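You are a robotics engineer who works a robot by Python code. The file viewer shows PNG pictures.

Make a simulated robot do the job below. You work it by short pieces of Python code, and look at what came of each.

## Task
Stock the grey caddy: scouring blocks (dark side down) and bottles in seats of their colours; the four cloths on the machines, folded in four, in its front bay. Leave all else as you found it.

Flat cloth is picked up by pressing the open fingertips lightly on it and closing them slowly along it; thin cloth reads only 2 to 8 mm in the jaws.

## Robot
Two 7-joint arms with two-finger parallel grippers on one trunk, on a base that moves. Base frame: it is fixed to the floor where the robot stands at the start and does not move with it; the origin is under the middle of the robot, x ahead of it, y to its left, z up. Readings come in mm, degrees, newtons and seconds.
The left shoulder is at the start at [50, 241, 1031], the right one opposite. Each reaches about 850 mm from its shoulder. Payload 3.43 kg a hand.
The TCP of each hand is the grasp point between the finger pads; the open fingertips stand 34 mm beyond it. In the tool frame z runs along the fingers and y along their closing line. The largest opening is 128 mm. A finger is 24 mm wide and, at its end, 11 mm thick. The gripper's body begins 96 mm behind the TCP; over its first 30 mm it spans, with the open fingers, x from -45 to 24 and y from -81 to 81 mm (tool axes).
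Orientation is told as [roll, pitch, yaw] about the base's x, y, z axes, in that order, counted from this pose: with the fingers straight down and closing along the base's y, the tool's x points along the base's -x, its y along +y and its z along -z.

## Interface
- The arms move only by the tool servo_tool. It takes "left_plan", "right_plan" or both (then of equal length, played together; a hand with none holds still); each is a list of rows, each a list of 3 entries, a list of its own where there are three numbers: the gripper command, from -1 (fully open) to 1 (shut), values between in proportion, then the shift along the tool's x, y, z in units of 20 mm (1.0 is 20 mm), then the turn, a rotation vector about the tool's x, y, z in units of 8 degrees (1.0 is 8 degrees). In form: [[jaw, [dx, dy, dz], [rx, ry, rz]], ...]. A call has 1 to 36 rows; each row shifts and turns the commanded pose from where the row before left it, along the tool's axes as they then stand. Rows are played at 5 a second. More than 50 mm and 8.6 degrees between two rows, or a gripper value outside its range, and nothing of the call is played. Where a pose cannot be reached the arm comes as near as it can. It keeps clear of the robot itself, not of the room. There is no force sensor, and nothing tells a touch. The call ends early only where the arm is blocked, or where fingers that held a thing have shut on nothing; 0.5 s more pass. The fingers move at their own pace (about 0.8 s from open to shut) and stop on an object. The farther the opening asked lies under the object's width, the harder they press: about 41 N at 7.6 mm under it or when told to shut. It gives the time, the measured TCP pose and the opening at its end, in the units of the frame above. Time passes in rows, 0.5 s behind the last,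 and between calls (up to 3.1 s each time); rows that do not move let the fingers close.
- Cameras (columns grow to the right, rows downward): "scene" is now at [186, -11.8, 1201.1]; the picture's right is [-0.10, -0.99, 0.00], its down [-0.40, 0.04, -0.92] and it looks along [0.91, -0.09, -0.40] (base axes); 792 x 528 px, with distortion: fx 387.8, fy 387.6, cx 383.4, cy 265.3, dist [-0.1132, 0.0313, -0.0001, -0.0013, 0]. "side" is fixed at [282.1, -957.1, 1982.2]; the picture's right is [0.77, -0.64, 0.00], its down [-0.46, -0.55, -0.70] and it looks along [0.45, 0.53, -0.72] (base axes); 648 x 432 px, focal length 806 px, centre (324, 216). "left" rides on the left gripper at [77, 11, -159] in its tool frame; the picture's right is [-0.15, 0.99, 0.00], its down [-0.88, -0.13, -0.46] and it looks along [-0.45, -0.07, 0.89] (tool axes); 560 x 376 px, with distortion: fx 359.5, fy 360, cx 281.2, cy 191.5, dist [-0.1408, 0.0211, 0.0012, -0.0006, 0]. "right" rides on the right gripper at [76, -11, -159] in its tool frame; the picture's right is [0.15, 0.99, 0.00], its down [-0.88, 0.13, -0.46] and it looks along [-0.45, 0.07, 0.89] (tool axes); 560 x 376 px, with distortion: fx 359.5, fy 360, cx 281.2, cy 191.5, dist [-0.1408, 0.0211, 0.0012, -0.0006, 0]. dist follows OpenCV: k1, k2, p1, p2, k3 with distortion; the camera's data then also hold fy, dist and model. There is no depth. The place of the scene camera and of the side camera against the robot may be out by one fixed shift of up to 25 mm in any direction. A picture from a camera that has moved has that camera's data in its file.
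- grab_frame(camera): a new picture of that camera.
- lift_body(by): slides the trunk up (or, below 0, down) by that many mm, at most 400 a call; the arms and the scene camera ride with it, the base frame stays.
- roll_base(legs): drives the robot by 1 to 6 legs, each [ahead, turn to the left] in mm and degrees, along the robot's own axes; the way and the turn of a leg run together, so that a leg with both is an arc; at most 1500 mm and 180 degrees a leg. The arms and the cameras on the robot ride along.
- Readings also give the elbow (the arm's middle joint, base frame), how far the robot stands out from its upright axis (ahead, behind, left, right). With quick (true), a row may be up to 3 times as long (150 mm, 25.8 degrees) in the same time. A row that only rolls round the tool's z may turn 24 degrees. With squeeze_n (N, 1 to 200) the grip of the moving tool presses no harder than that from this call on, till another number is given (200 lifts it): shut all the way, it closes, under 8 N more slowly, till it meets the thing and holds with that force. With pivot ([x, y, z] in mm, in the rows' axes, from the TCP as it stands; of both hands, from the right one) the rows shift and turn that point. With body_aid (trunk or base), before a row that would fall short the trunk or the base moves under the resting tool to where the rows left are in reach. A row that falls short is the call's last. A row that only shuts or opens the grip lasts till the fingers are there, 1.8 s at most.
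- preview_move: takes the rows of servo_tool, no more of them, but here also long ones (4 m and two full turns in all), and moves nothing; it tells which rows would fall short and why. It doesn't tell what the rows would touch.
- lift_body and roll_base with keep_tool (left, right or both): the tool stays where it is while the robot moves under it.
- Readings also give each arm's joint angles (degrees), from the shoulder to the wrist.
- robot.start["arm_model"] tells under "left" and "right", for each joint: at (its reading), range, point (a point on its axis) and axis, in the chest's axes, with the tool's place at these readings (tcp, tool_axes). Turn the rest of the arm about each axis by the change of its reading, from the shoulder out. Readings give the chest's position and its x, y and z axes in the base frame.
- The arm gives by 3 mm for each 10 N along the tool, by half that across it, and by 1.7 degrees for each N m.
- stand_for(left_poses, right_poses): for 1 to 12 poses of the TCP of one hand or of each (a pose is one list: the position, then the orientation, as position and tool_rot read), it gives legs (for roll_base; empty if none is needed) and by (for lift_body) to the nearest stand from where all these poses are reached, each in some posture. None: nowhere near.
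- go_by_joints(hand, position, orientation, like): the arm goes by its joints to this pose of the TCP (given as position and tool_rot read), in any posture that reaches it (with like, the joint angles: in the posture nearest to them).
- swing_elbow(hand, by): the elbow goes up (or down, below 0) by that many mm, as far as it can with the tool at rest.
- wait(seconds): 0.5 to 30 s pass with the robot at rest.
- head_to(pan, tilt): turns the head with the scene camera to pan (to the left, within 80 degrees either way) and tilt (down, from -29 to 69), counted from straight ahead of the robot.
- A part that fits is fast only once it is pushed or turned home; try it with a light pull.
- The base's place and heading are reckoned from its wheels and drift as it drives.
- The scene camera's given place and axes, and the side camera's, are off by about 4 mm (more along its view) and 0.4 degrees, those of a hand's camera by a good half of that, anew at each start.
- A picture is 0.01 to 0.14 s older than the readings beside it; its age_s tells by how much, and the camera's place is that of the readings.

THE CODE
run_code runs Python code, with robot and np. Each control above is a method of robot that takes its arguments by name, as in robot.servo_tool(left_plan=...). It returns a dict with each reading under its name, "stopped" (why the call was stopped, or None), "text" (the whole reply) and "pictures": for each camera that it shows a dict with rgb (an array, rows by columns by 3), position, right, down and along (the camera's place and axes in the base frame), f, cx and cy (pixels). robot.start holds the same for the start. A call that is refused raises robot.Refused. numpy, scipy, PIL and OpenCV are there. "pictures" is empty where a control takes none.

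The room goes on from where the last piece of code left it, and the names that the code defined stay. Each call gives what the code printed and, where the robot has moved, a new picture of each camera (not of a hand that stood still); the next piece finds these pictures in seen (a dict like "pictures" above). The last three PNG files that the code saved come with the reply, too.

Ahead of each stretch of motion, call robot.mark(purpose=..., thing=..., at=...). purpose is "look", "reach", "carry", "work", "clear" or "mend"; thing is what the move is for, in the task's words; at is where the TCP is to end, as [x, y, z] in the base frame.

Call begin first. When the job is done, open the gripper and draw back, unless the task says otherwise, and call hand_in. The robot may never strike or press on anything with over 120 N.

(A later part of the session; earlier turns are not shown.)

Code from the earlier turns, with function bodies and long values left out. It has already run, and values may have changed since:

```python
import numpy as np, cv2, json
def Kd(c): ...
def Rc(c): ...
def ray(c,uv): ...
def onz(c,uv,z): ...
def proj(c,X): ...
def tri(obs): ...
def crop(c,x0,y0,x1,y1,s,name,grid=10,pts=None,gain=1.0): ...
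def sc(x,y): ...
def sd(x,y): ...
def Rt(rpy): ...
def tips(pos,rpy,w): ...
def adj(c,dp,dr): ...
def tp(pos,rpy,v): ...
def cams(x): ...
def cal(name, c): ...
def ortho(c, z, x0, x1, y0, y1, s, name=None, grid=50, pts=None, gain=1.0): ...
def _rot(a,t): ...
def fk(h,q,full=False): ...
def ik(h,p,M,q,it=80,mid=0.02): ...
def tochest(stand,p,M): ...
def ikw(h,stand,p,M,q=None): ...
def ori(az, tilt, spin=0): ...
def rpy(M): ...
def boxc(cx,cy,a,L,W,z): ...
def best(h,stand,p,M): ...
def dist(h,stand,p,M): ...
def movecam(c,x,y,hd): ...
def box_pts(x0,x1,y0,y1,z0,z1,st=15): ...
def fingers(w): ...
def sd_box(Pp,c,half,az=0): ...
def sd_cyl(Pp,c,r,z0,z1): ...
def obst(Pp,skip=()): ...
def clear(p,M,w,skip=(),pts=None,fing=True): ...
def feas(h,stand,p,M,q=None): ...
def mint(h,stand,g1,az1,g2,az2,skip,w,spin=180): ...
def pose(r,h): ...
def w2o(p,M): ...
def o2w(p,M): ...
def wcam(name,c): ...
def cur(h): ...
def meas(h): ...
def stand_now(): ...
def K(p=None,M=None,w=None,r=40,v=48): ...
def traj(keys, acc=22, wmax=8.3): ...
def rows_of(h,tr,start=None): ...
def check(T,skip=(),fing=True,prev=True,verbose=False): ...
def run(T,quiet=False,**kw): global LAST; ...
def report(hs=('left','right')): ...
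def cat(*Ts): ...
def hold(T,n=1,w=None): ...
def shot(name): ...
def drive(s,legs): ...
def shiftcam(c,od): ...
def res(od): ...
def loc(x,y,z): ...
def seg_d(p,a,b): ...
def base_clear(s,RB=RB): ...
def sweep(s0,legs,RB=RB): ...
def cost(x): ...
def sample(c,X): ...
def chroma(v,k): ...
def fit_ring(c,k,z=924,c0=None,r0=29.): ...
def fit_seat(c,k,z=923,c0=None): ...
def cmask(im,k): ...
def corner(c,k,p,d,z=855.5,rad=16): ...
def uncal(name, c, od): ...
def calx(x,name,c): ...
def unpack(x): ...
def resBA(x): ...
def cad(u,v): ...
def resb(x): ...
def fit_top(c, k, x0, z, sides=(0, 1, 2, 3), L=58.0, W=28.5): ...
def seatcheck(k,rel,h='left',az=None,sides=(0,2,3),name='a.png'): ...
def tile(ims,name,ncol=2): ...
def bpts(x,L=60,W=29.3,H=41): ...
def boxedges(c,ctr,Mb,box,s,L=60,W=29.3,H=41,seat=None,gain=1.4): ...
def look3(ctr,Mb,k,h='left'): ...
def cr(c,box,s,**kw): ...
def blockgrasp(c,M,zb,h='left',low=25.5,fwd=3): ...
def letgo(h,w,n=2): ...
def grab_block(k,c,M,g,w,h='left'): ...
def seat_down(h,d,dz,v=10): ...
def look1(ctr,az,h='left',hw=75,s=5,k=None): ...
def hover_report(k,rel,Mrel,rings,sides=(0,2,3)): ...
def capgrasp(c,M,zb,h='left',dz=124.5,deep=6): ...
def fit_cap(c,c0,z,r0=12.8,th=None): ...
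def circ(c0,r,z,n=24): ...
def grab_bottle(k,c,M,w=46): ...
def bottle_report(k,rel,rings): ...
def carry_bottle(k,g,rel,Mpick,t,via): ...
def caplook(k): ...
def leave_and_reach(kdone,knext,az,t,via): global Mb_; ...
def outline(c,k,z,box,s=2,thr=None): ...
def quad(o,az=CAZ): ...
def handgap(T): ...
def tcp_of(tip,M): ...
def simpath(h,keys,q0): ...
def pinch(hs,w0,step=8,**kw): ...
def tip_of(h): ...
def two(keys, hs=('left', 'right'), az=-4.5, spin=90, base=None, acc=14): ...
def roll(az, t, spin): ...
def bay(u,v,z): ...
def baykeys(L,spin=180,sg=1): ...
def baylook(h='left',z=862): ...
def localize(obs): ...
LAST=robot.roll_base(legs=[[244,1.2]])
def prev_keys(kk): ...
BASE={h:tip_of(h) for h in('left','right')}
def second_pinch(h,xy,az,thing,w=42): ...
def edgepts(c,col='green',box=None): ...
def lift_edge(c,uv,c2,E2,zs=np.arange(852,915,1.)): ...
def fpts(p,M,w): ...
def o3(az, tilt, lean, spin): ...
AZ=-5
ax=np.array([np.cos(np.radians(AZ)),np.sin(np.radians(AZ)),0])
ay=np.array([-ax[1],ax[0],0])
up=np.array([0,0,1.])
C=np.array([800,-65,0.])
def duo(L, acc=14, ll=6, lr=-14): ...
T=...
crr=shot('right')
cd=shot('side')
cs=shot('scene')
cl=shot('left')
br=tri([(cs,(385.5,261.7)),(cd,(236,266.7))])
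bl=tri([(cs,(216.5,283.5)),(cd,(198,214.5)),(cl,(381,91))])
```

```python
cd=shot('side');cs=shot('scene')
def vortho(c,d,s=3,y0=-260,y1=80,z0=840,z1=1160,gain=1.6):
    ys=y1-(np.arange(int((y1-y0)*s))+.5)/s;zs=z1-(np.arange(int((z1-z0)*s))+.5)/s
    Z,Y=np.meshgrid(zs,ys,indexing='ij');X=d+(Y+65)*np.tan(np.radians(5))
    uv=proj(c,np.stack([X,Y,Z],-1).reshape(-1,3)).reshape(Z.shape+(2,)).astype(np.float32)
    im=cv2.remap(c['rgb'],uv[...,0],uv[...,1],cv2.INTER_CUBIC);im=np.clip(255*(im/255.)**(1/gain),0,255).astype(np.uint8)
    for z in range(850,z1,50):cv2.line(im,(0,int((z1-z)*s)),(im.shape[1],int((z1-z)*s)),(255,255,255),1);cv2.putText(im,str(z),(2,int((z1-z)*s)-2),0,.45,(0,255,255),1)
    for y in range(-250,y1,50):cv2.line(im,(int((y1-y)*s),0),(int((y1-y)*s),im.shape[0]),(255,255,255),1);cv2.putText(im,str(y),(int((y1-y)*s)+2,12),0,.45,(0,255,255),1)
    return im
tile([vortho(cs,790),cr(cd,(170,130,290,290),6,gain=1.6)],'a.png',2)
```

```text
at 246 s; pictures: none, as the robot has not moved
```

View /workdir/runs/start0/a.png

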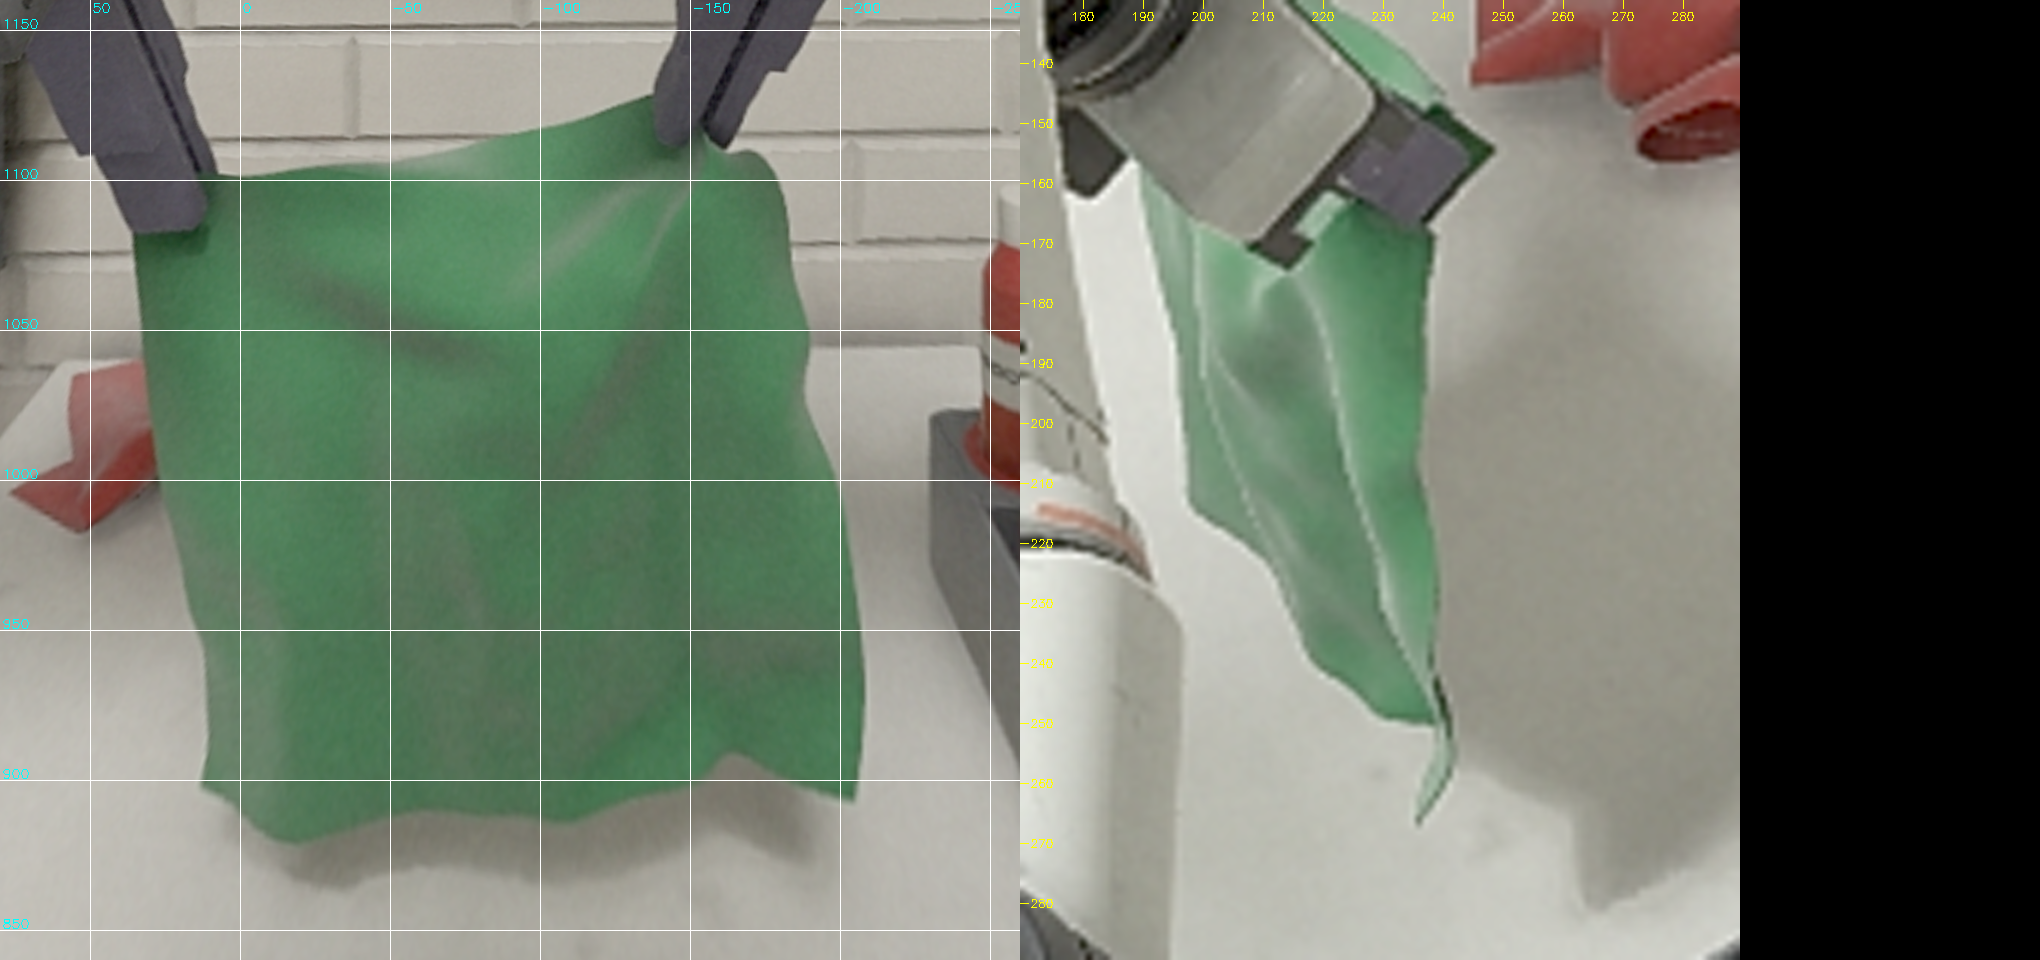

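```python
def pair(x,hl,dz=14,dx=0,y=-62,half=88):
    c=np.array([x,y,852.+hl]);return c+half*ay,c-half*ay+dz*up+dx*ax
L=[]
for x,hl,t,dz,dx,r,v in[(846,226,33,14,0,25,18),(832,182,32,14,0,20,18),(775,168,27,14,-3,30,20),(680,82,16,14,-4,20,20)]:
    a,b=pair(x,hl,dz,dx);L.append((a,t,b,t+4,None,r,v))
T=duo(L,acc=8)
check(T);print(handgap(T))
robot.mark(purpose='work',thing='green cloth, first fold',at=w2o(T['right'][-1][0],T['right'][-1][1])[0].tolist())
if handgap(T)>18: run(T)
crr=shot('right');cd=shot('side');cs=shot('scene');cl=shot('left')
tile([ortho(c,853,620,900,-230,110,2.4,gain=1.5) for c in (cl,cs,crr,cd)],'a.png',2)
```

```text
left 16 rows; clearance (77.8, 'table', 15) ik err 0.0 q end [107.  44. -97. 124. -92.  79.  -8.] min elbow 97
right 16 rows; clearance (89.4, 'table', 15) ik err 0.0 q end [106.  38. -94. 123. -95.  71.  83.] min elbow 94
every row is in reach
50.0
left at [678.6  29.7 966.7] err [-0.1 -0.3  0.2] rot err [-0.1 -0.   0.1] w 2.5 q [109.  44. -98. 124. -91.  78.  -8.] elbow [560.0, 362.0, 1206.0] chest z 1130.7 t 249.9
right at [ 655.9 -155.4  979.2] err [-0.5  1.1  0.2] rot err [-0.1 -0.2 -0. ] w 2.5 q [ 112.   37. -100.  123.  -93.   67.   84.] elbow [466.0, -487.0, 1223.0] chest z 1130.7 t 249.9
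at 250 s; pictures: scene, right, left, side, a.png
```

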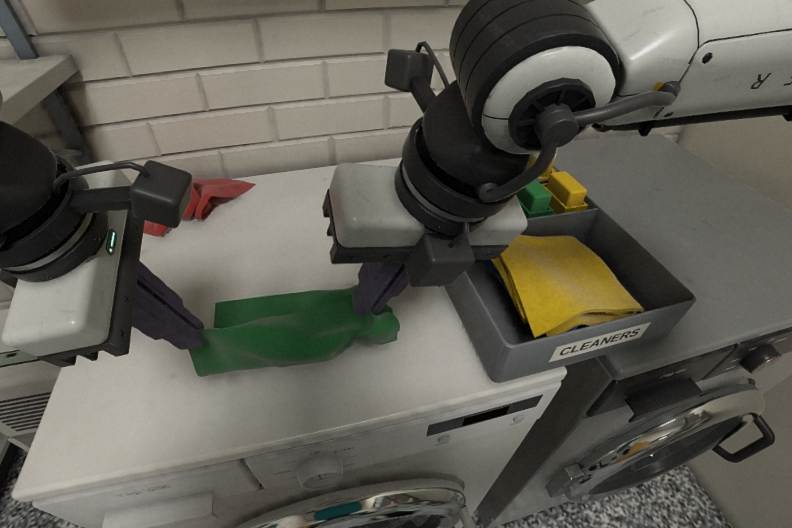

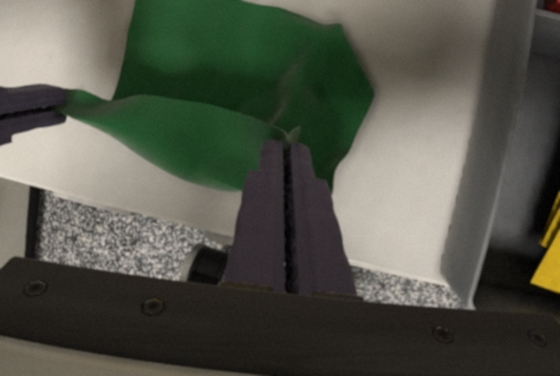

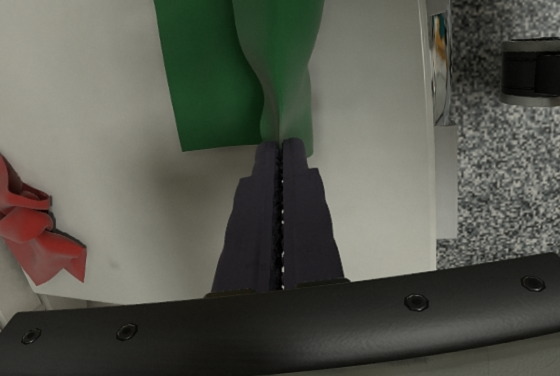

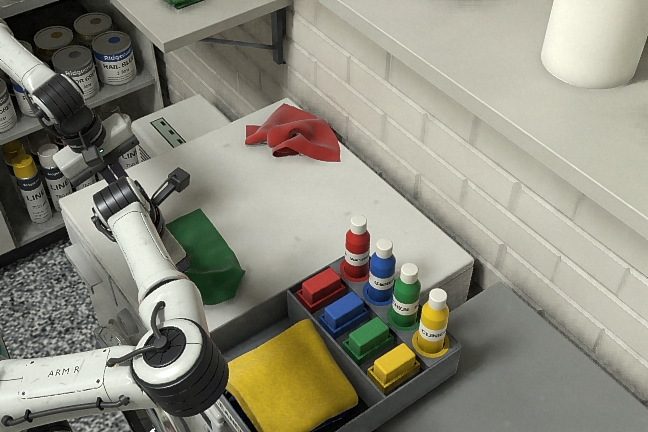

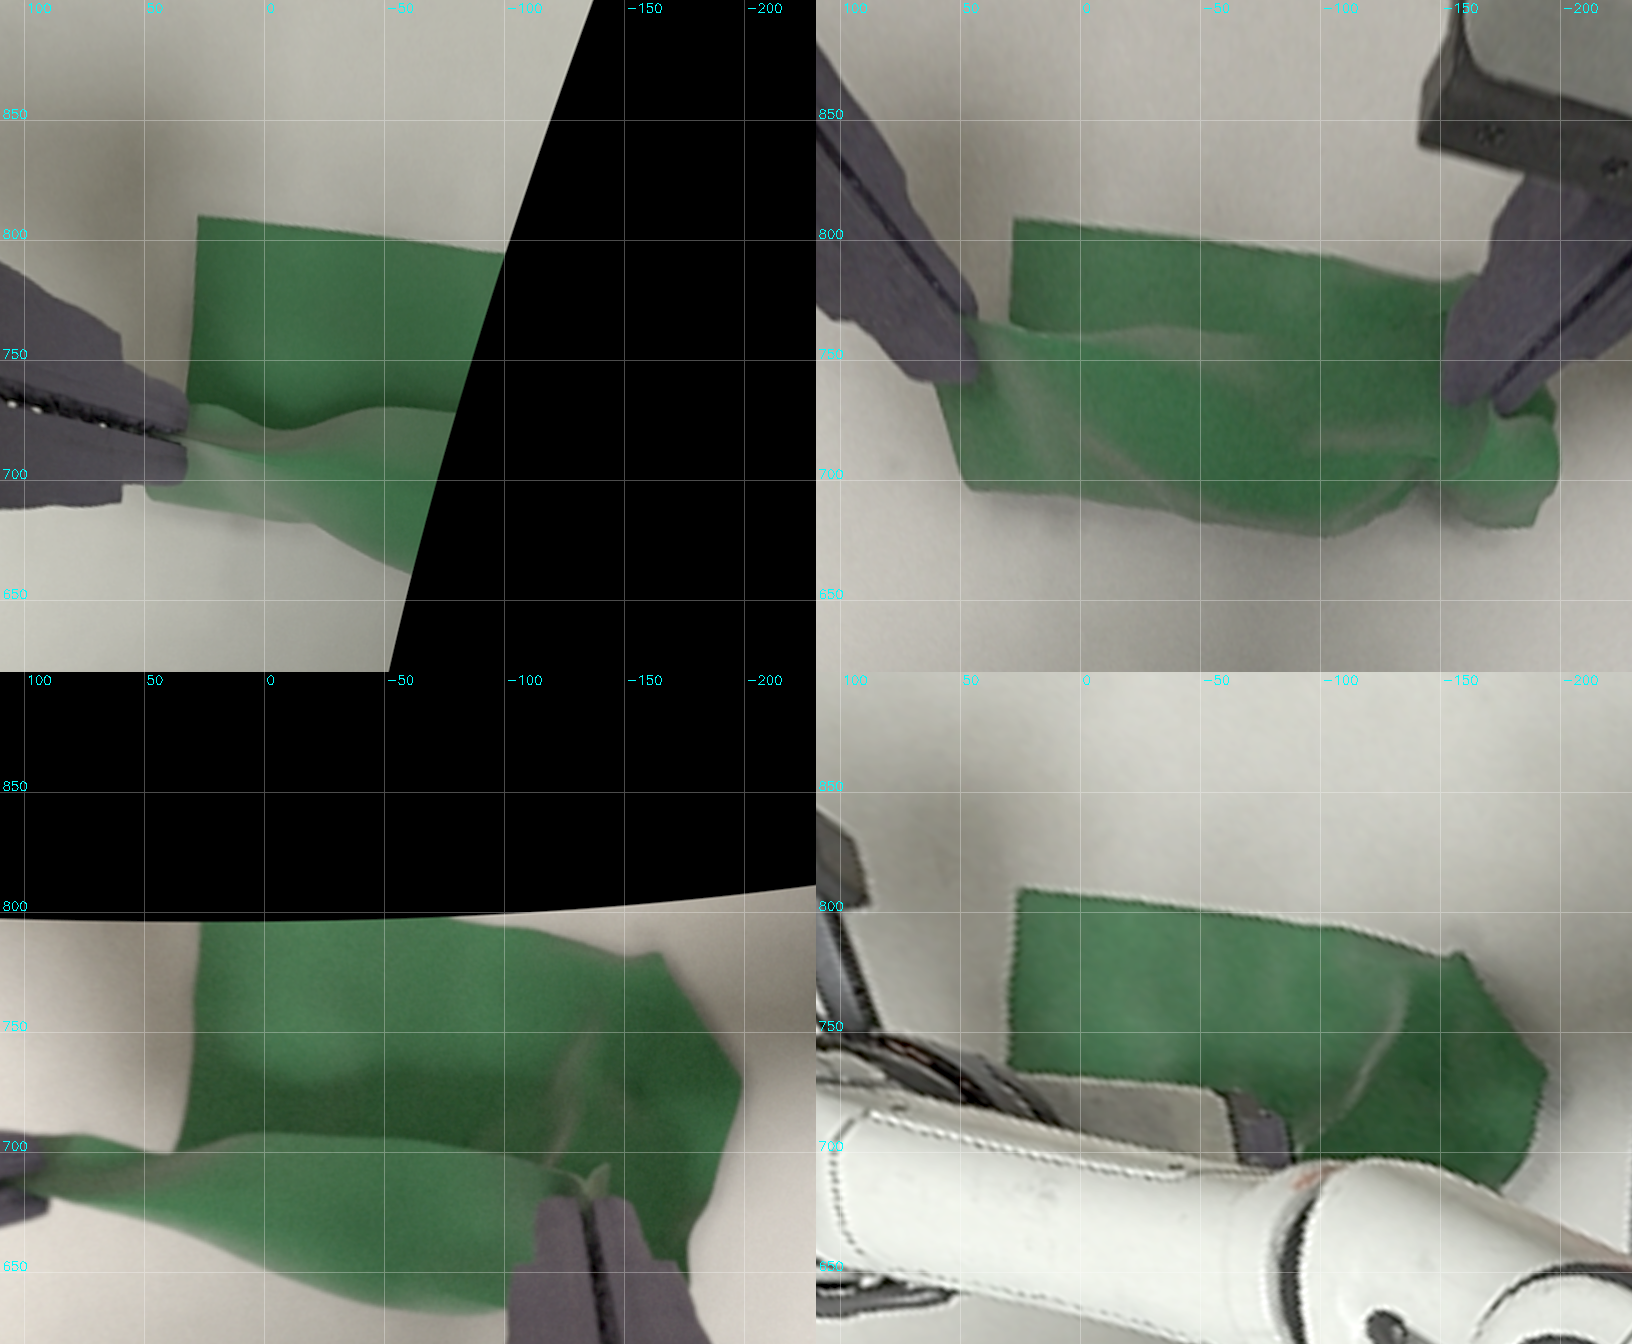

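```python
L=[]
for x,hl,t,dz,dx,r,v in[(664,150,16,14,-3,40,22),(660,222,16,14,0,20,16)]:
    a,b=pair(x,hl,dz,dx,y=-58);L.append((a,t,b,t+6,None,r,v))
T=duo(L,acc=8)
check(T);print(handgap(T))
robot.mark(purpose='mend',thing='green cloth, corner turned under',at=w2o(T['right'][-1][0],T['right'][-1][1])[0].tolist())
if handgap(T)>18: run(T)
```

```text
left 10 rows; clearance (84.5, 'table', 0) ik err 0.0 q end [124.  42. -89. 115. -71.  91. -13.] min elbow 115
right 10 rows; clearance (96.1, 'table', 0) ik err 0.0 q end [123.  36. -86. 116. -75.  81.  78.] min elbow 116
every row is in reach
51.0
left at [ 658.4   34.5 1107.1] err [-0.3  0.5  0.6] rot err [-0.1 -0.   0.1] w 2.5 q [124.  42. -88. 116. -71.  91. -13.] elbow [535.0, 359.0, 1266.0] chest z 1130.3 t 252.3
right at [ 639.4 -152.1 1119.8] err [0.1 0.7 1.2] rot err [-0.2  0.3 -0.2] w 2.5 q [125.  36. -88. 115. -73.  80.  78.] elbow [440.0, -478.0, 1281.0] chest z 1130.3 t 252.3
at 252 s; pictures: scene, right, left, side
```

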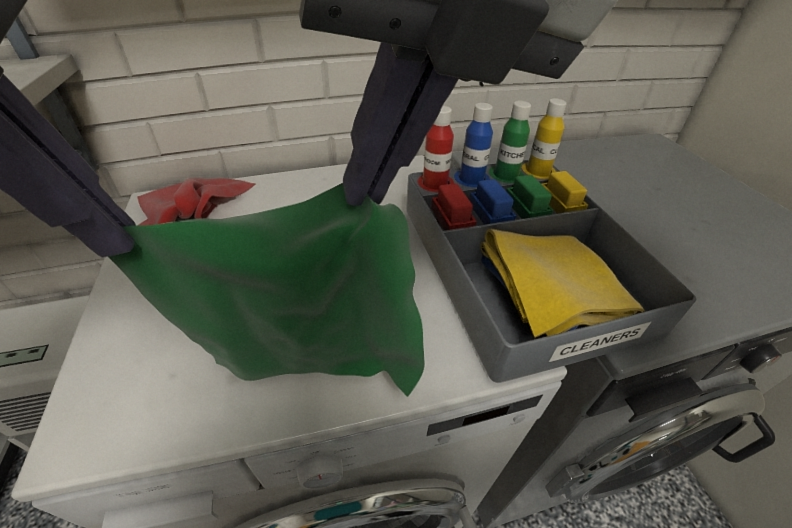

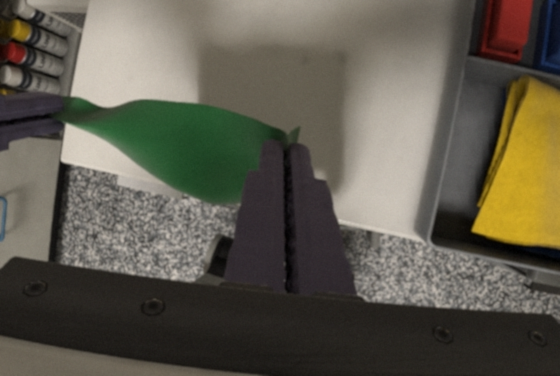

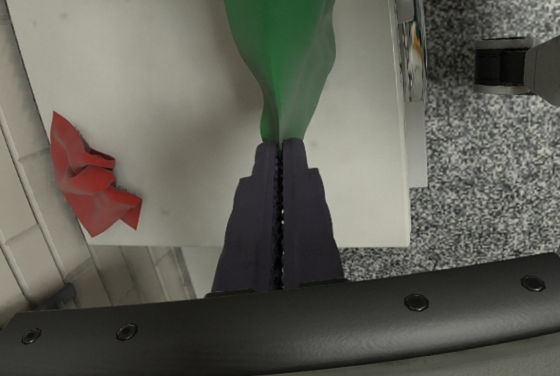

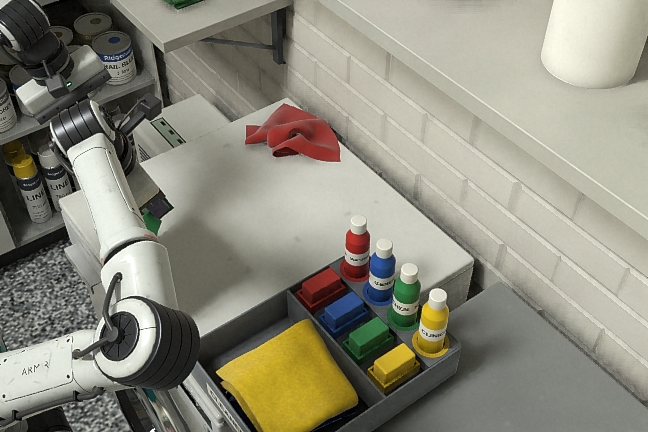

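```python
cd=shot('side');cs=shot('scene');cl=shot('left')
tile([vortho(cs,655,s=2.8),cr(cs,(90,160,450,420),2.8,gain=1.8)],'a.png',2)
```

```text
at 256 s; pictures: none, as the robot has not moved
```

View /workdir/runs/start0/a.png

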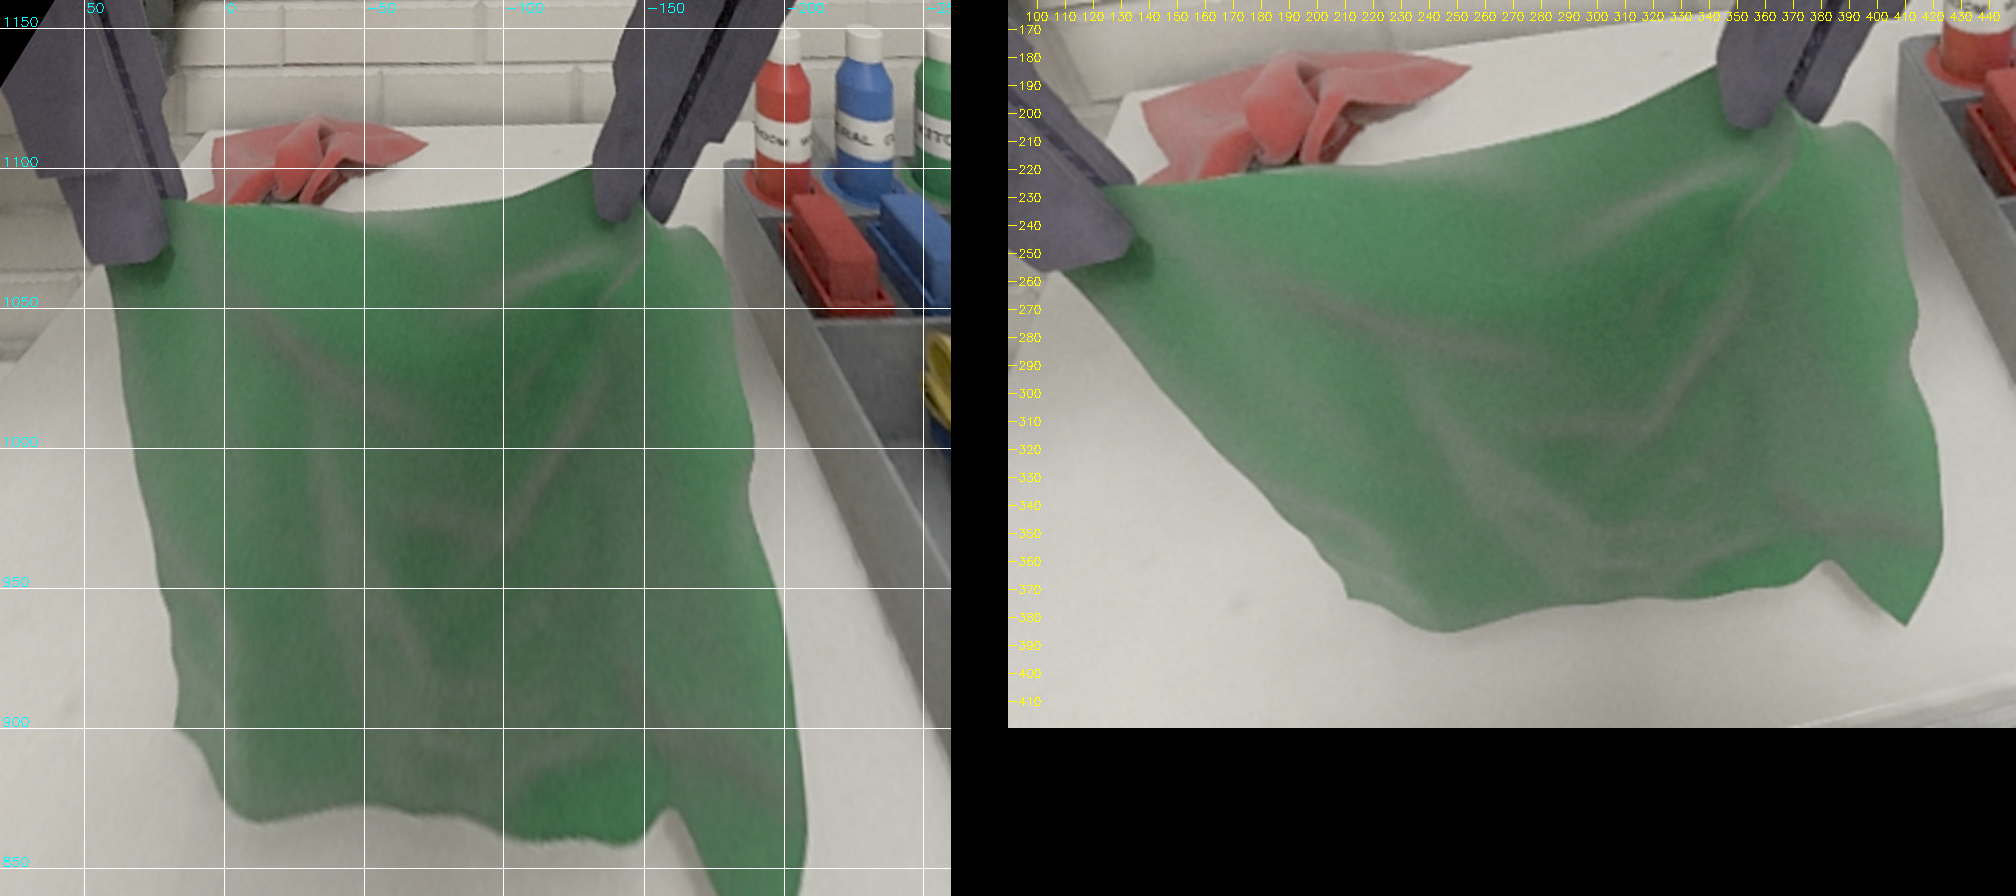

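```python
L=[]
for x,hl,tl,tr,ll,lr,dz,dx,r,v in[(668,180,16,22,6,-14,14,0,20,16),(728,160,18,22,7,-12,14,4,30,20),(812,62,10,18,11,-5,10,16,40,24),(838,16,2,13,13,0,3,26,12,16),(838,3.5,0,12,13,0,0,26,10,8)]:
    a,b=pair(x,hl,dz,dx,y=-58,half=87.5);L.append((a,o3(AZ,tl,ll,90),b,o3(AZ,tr,lr,180),None,r,v))
T=duo(L,acc=8)
check(T);print(handgap(T))
robot.mark(purpose='work',thing='green cloth, lay it flat',at=w2o(T['right'][-1][0],T['right'][-1][1])[0].tolist())
if handgap(T)>18: run(T)
crr=shot('right');cd=shot('side');cs=shot('scene');cl=shot('left')
tile([ortho(c,853,610,920,-230,110,2.3,gain=1.5) for c in (cl,cs,crr,cd)],'a.png',2)
```

```text
left 19 rows; clearance (0.8, 'table', 18) ik err 0.0 q end [ 91.  29. -95.  65. -77.  79. -53.] min elbow 65
right 19 rows; clearance (1.0, 'table', 18) ik err 0.0 q end [  94.    5. -100.   57.  -90.   76.   51.] min elbow 57
every row is in reach
32.0
left at [846.4  36.4 888.4] err [ 0.1 -0.4 -0.2] rot err [ 0.2 -0.2  0.1] w 2.5 q [ 92.  28. -97.  66. -76.  78. -52.] elbow [607.0, 286.0, 1140.0] chest z 1131.4 t 260.1
right at [ 849.4 -145.4  890.2] err [0.2 1.4 1.4] rot err [-0.1 -0.5  0.2] w 2.5 q [  96.    5. -105.   58.  -87.   74.   51.] elbow [554.0, -330.0, 1160.0] chest z 1131.4 t 260.1
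at 260 s; pictures: scene, right, left, side, a.png
```

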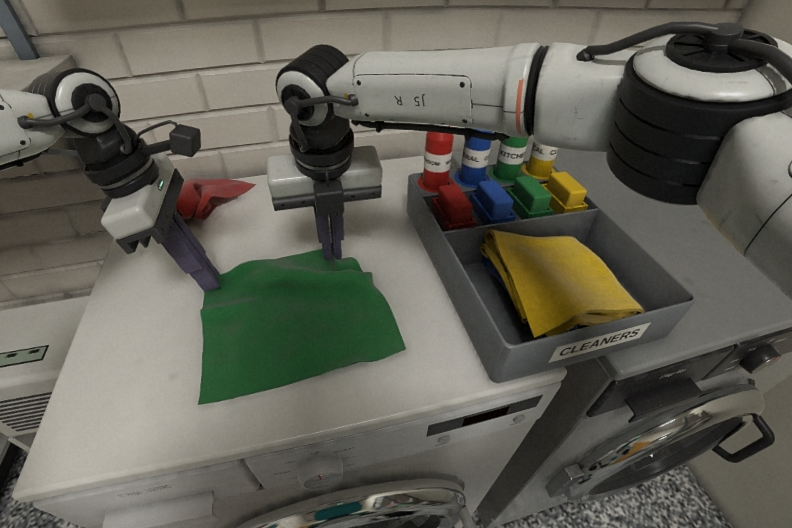

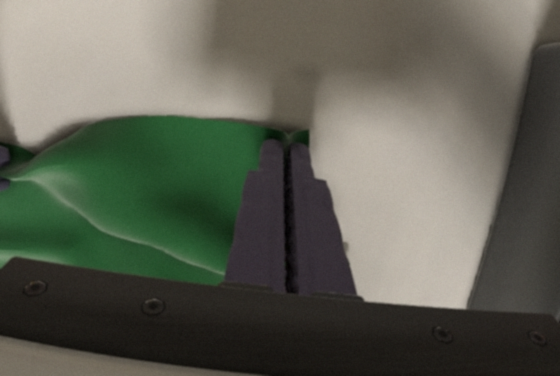

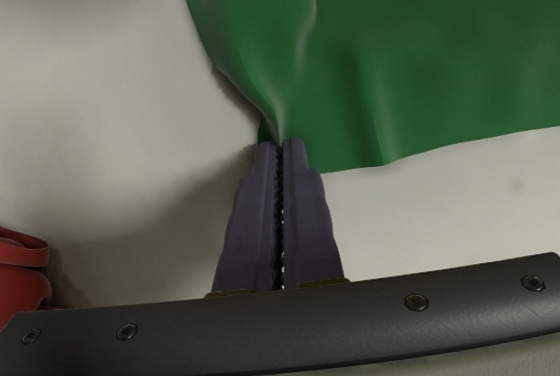

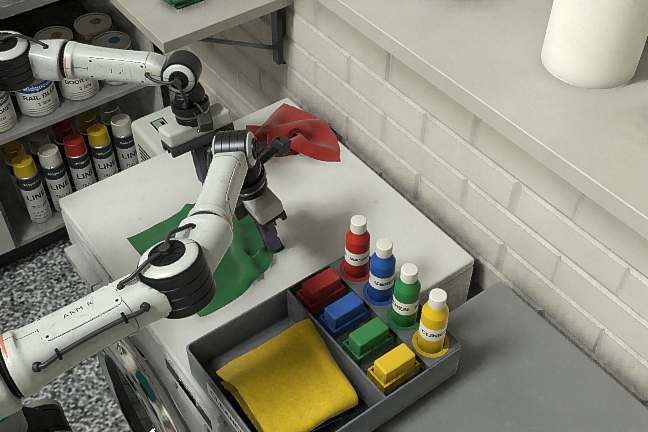

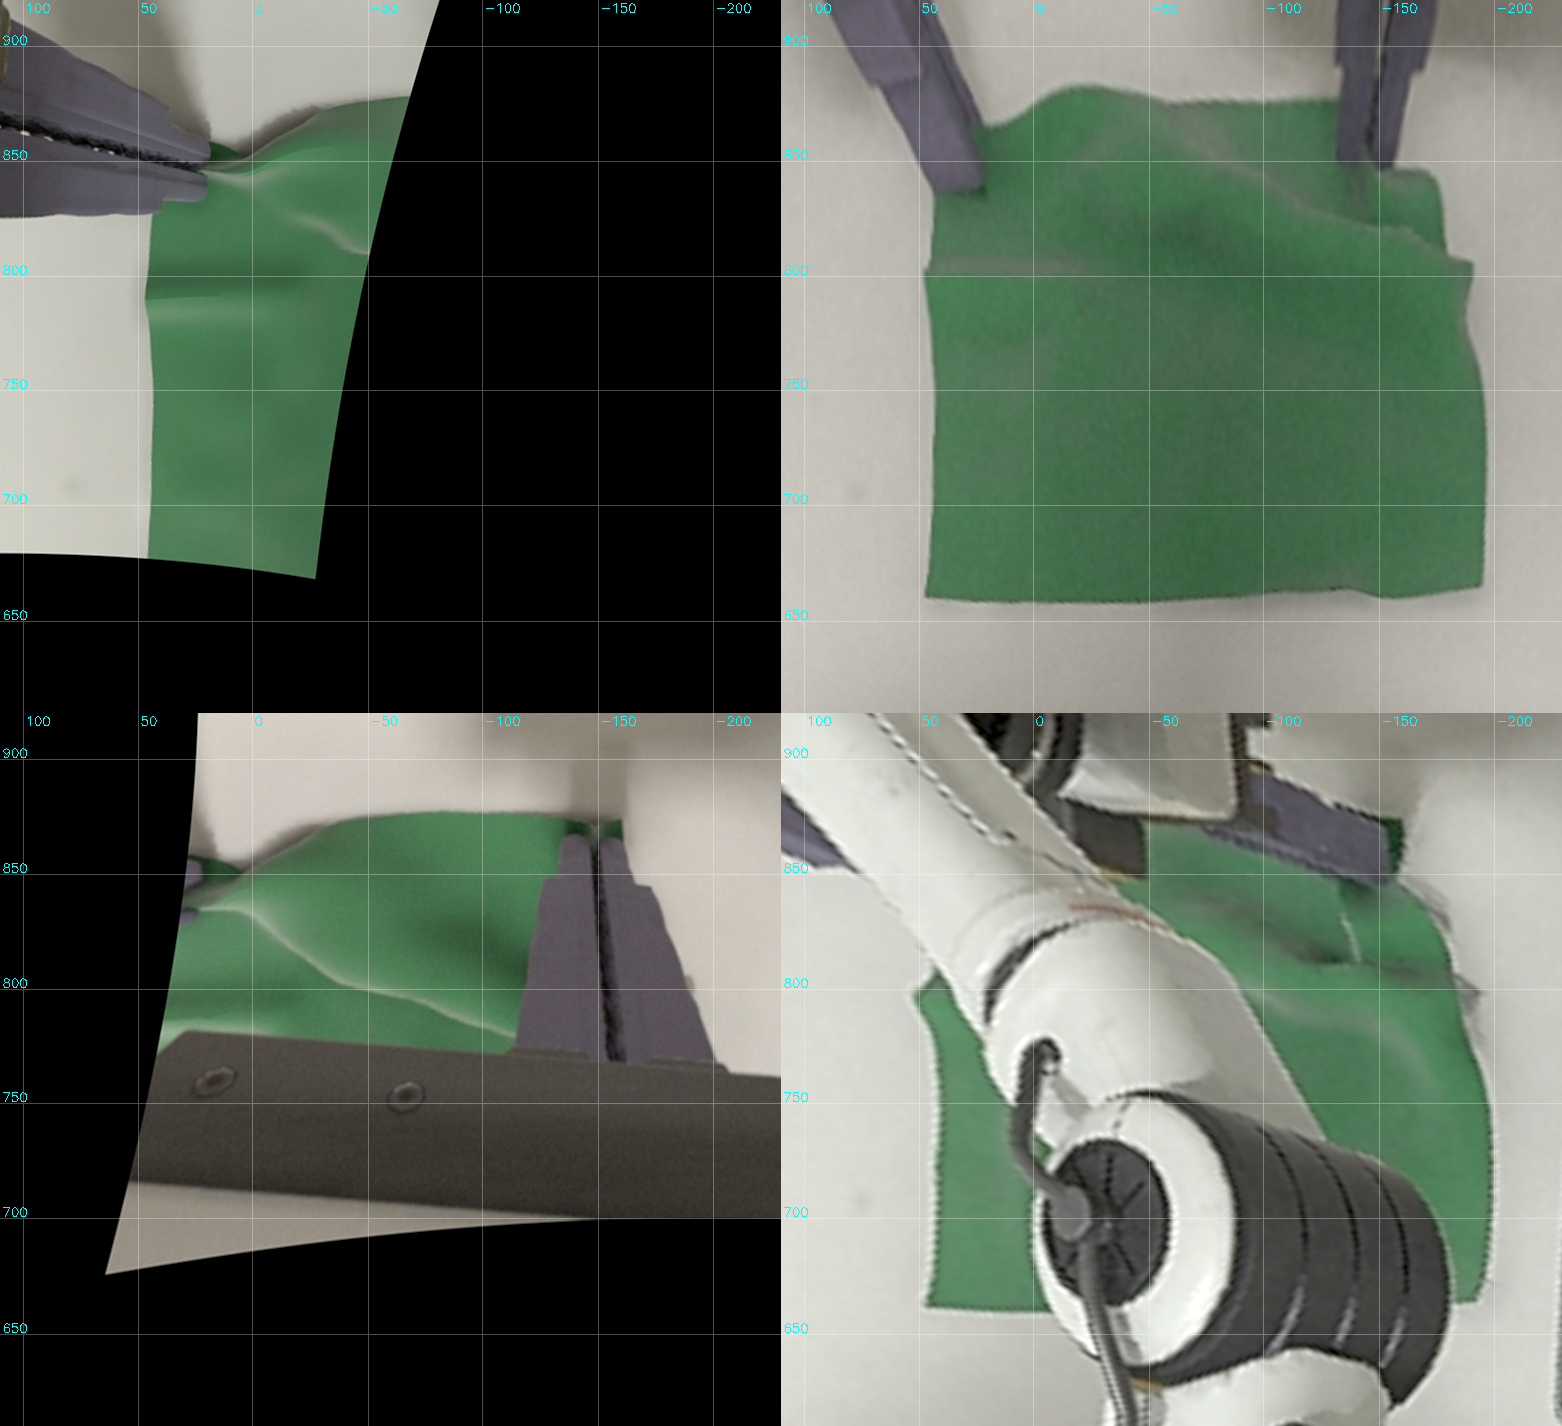

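```python
Ma=o3(0,0,12,90);Mb=o3(0,19,0,180)
a=np.array([861,30,856.5]);b=np.array([893,-146,857.5])
a2=a*[1,1,0]+[0,0,853.4];b2=b*[1,1,0]+[0,0,854.8]
T=duo([(a,Ma,b,Mb,None,6,14),(a2,Ma,b2,Mb,None,6,8)],acc=10)
# open each pinch with the inner finger at rest, so the outer one smooths the corner out
n=4
T2={'left':[(tcp_of(a2+[17*min(1,max(0,(i-.3)/n)),0,0],Ma),Ma,3+33*min(1,(i+1)/n)) for i in range(n+2)],
    'right':[(tcp_of(b2+[0,-19*min(1,max(0,(i-.3)/n)),0],Mb),Mb,3+37*min(1,(i+1)/n)) for i in range(n+2)]}
T=cat(T,T2);check(T);print(handgap(T))
robot.mark(purpose='work',thing='green cloth, smooth it flat',at=w2o(T['right'][-1][0],Mb)[0].tolist())
if handgap(T)>18 and run(T):
    Mv=ori(0,0,90);PL_=np.array([787,19,884.]);PR_=np.array([789,-168,884.])
    T=traj({'left':[K(cur('left')[0]+[0,4,40],Ma,r=30,v=30),K(PL_+[0,4,52],Mv,w=40,v=40)],'right':[K(cur('right')[0]+[-8,0,42],Mb,r=30),K(PR_+[0,-4,52],Mv,w=40)]},acc=16)
    check(T);print(handgap(T))
    robot.mark(purpose='reach',thing='green cloth, middle line',at=w2o(PR_,Mv)[0].tolist())
    if handgap(T)>12: run(T)
crr=shot('right');cd=shot('side');cs=shot('scene');cl=shot('left')
tile([ortho(c,853,630,940,-230,110,2.3,gain=1.5) for c in (cl,cs,crr,cd)],'a.png',2)
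```

```text
left 11 rows; clearance (-1.1, 'table', 4) ik err 0.0 q end [ 90.  23. -94.  54. -78.  80. -53.] min elbow 54
right 11 rows; clearance (-1.1, 'table', 4) ik err 0.0 q end [ 92.   8. -99.  57. -97.  70.  45.] min elbow 55
every row is in reach
30.0
left at [878.   37.1 887.3] err [-0.   0.1  0.6] rot err [ 0.1 -0.  -0.1] w 36.2 q [ 92.  23. -96.  54. -76.  79. -54.] elbow [615.0, 257.0, 1137.0] chest z 1131.4 t 263.3
right at [ 882.1 -164.2  888.7] err [0.2 0.8 1.8] rot err [ 0.1 -0.2 -0. ] w 40.5 q [  96.    7. -105.   58.  -91.   67.   46.] elbow [552.0, -344.0, 1156.0] chest z 1131.4 t 263.3
left 17 rows; clearance (9.2, 'table', 0) ik err 0.0 q end [ 101.   26. -100.   80.  -79.   87.  -30.] min elbow 54
right 17 rows; clearance (9.7, 'table', 0) ik err 0.0 q end [ 100.   11. -100.   64.  -78.   87.  135.] min elbow 58
every row is in reach
22.0
left at [787.4  23.6 936.3] err [0.4 0.6 0.3] rot err [-0.3 -0.2  0.1] w 39.2 q [ 102.   27. -101.   81.  -78.   86.  -30.] elbow [604.0, 277.0, 1187.0] chest z 1130.8 t 267.2
right at [ 788.7 -171.   936.9] err [-0.3  1.   0.9] rot err [ 0.1 -0.2  0. ] w 40.5 q [ 103.   11. -104.   64.  -74.   85.  134.] elbow [543.0, -363.0, 1193.0] chest z 1130.8 t 267.2
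at 267 s; pictures: scene, right, left, side, a.png
```

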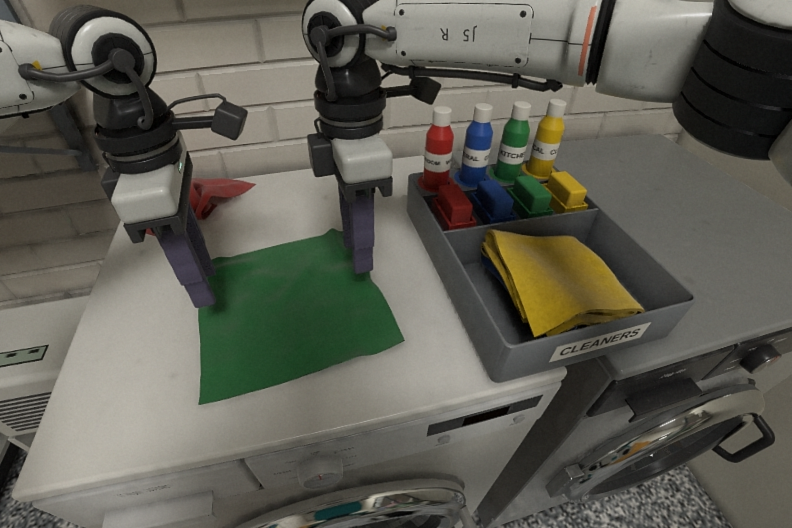

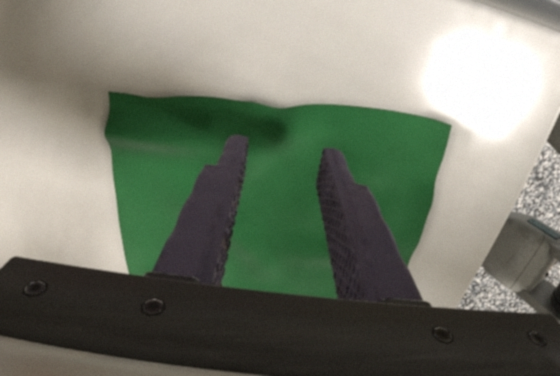

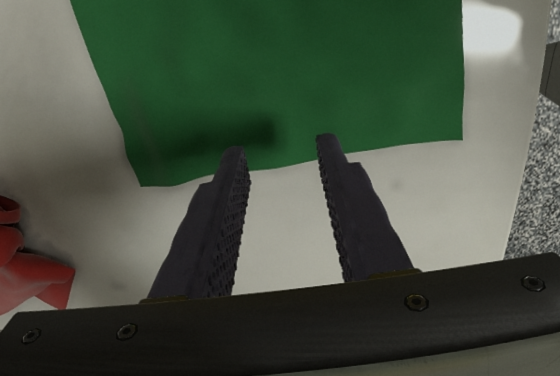

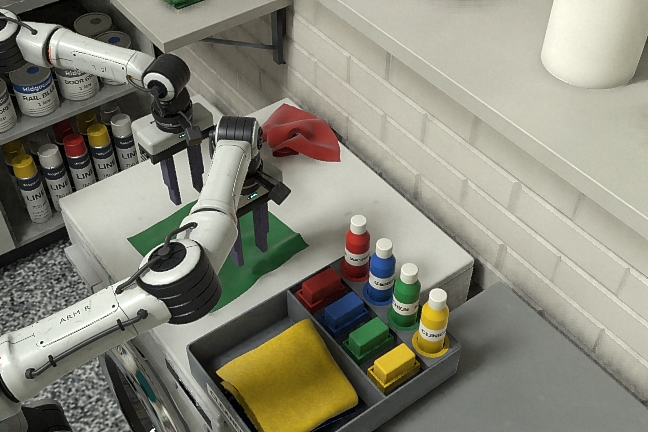

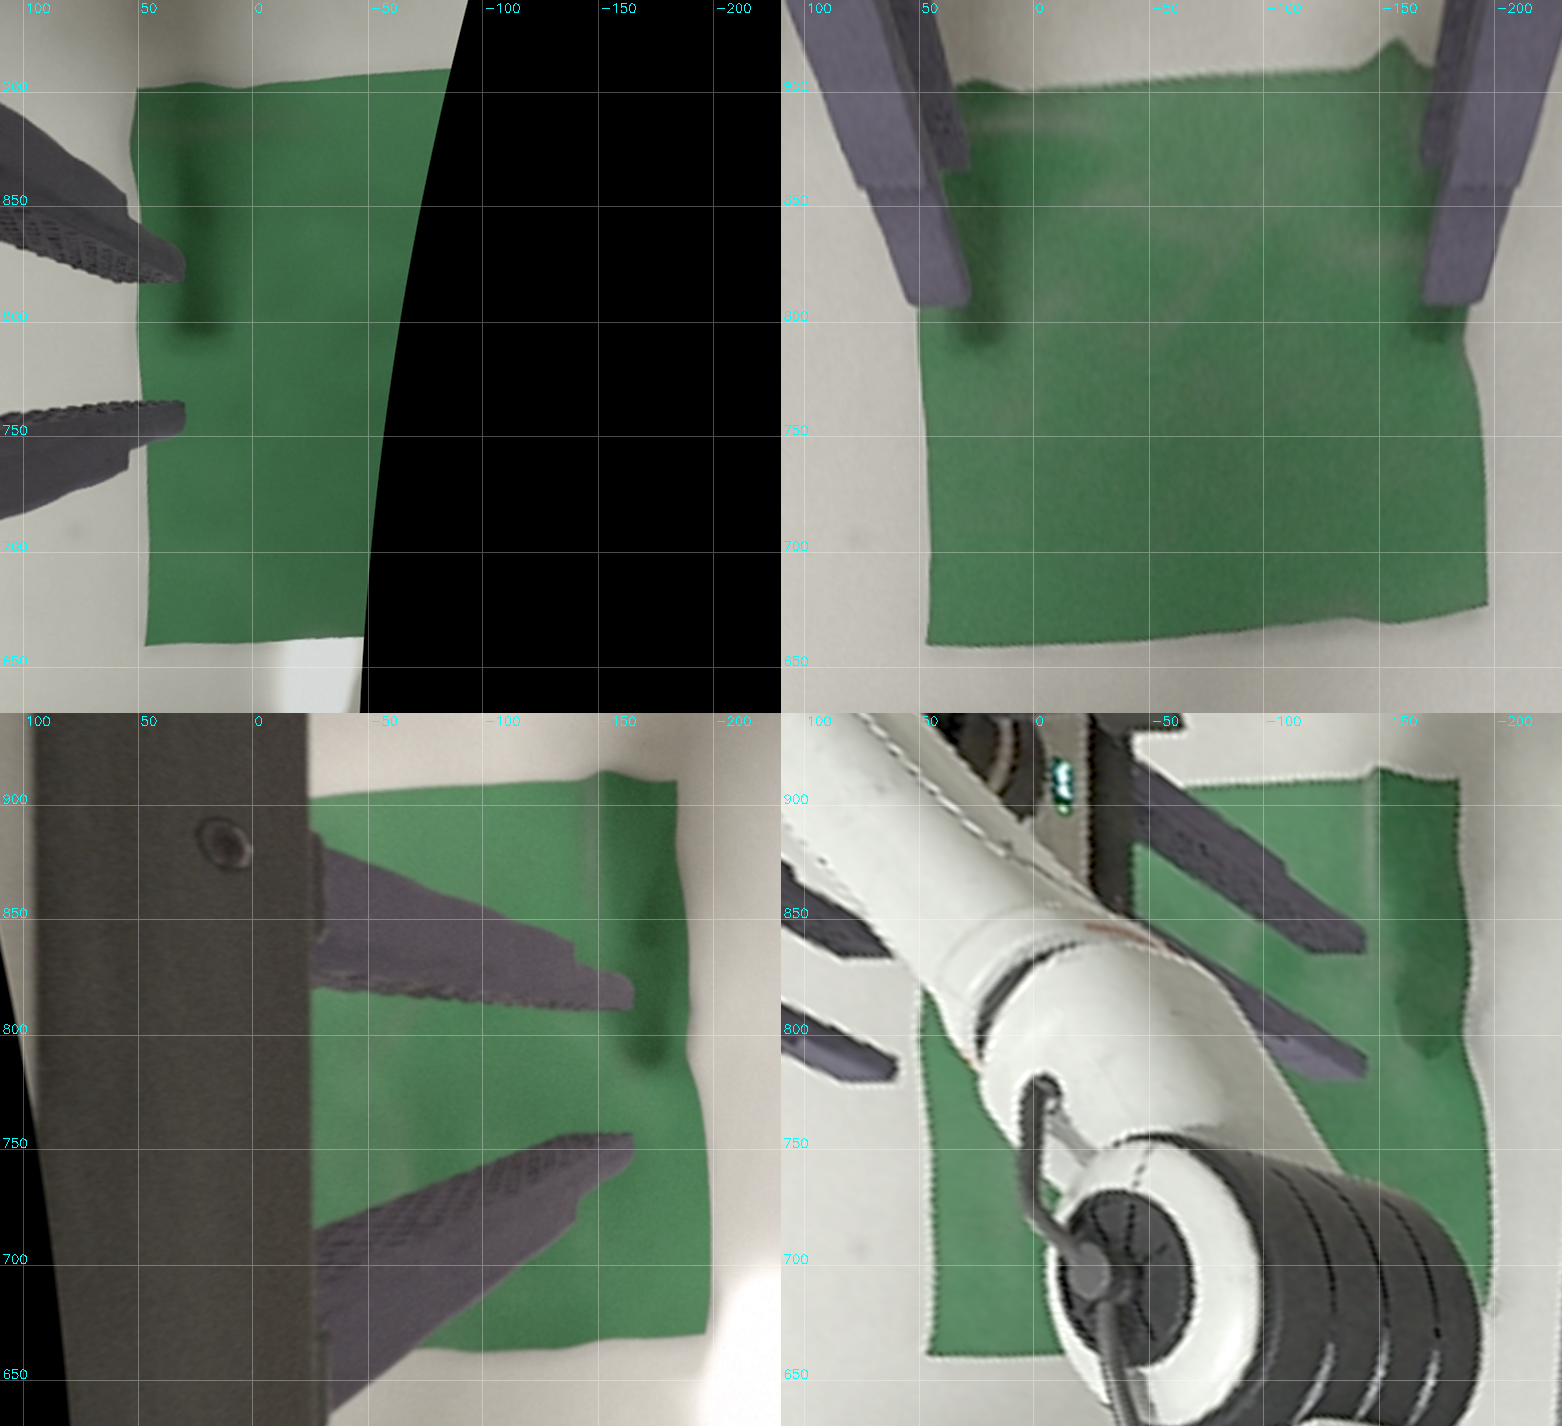

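```python
def first_fold(PL_,PR_,az,thing,w=40,sy=np.zeros(3),az2=None,x_end=0):
    global BASE
    Mv=ori(az,0,90)
    T=traj({'left':[K(PL_+[0,0,16],Mv,w=w,r=12,v=30),K(PL_,Mv,w=w,v=10)],'right':[K(PR_+[0,0,16],Mv,w=w),K(PR_,Mv,w=w)]})
    print(handgap(T))
    robot.mark(purpose='reach',thing=thing+', middle line',at=w2o(PR_,Mv)[0].tolist());run(T)
    e=[(meas(h)[0]-cur(h)[0])[2] for h in('left','right')];print(e)
    if not(.9<e[0]<4 and 1.2<e[1]<4):return False
    robot.mark(purpose='work',thing=thing+', first fold',at=w2o(PR_+[0,0,12],Mv)[0].tolist())
    pinch(('left','right'),w,step=7,squeeze_n=35)
    if not all(1.5<LAST[h+'_gripper_width']<7 for h in('left','right')):return False
    BASE={h:tip_of(h) for h in('left','right')}
    ax=np.array([np.cos(np.radians(az)),np.sin(np.radians(az)),0]);sy=sy+x_end*ax
    T=two([(55*up-8*ax,0,None,30,25),(137*up-48*ax+sy,0,None,45,28),(132*up-118*ax+sy,0,None,12,24),(104*up-118*ax+sy,0,None,10,16),(85*up-78*ax+sy,-2,None,24,18),(45*up-38*ax+sy,-6,None,36,20),(13*up+sy,-9,None,20,16)],base=BASE,az=az)
    check(T);print(handgap(T))
    return run(T)
ok=first_fold(np.array([782.3,22,883.9]),np.array([790.3,-164.5,883.8]),2.3,'green cloth');print(ok)
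crr=shot('right');cd=shot('side');cs=shot('scene');cl=shot('left')
tile([ortho(c,855,630,880,-230,110,2.4,gain=1.5) for c in (cl,cs,crr,cd)],'a.png',2)
```

```text
41.0
left at [782.5  22.4 885.5] err [0.2 0.4 1.6] rot err [-0.2 -0.  -0.4] w 39.2 q [  97.   27. -103.   82.  -82.   81.  -27.] elbow [608.0, 277.0, 1163.0] chest z 1130.9 t 268.5
right at [ 790.6 -164.   885.6] err [0.3 0.5 1.8] rot err [ 0.  -0.2  0.1] w 40.2 q [  98.    9. -106.   64.  -77.   80.  132.] elbow [549.0, -356.0, 1167.0] chest z 1130.9 t 268.5
[np.float64(1.6000000000000227), np.float64(1.8000000000000682)]
left at [782.8  21.7 885.5] err [ 0.5 -0.3  1.6] rot err [ 0.1 -0.2 -0.1] w 2.2 q [  97.   26. -103.   82.  -82.   82.  -26.] elbow [608.0, 276.0, 1163.0] chest z 1130.8 t 271.7
right at [ 789.6 -164.   885.6] err [-0.7  0.5  1.8] rot err [-0.1 -0.3  0.2] w 2.2 q [  98.   10. -106.   64.  -77.   80.  133.] elbow [548.0, -356.0, 1167.0] chest z 1130.8 t 271.7
left 20 rows; clearance (8.2, 'table', 0) ik err 0.0 q end [  97.   22. -103.   69.  -73.   88.  -36.] min elbow 69
right 20 rows; clearance (8.1, 'table', 0) ik err 0.0 q end [  97.    1. -107.   44.  -68.   91.  121.] min elbow 44
every row is in reach
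41.0
left at [787.5  22.4 896.6] err [-0.1  0.2  0.1] rot err [ 0.  -0.  -0.1] w 2.2 q [  96.   22. -101.   69.  -74.   89.  -35.] elbow [614.0, 254.0, 1159.0] chest z 1130.8 t 276.2
right at [ 796.  -163.8  897.7] err [0.4 0.5 1.3] rot err [ 0.2 -0.3  0.3] w 2.2 q [  96.    1. -105.   44.  -70.   91.  122.] elbow [557.0, -312.0, 1157.0] chest z 1130.8 t 276.2
True
at 276 s; pictures: scene, right, left, side, a.png
```

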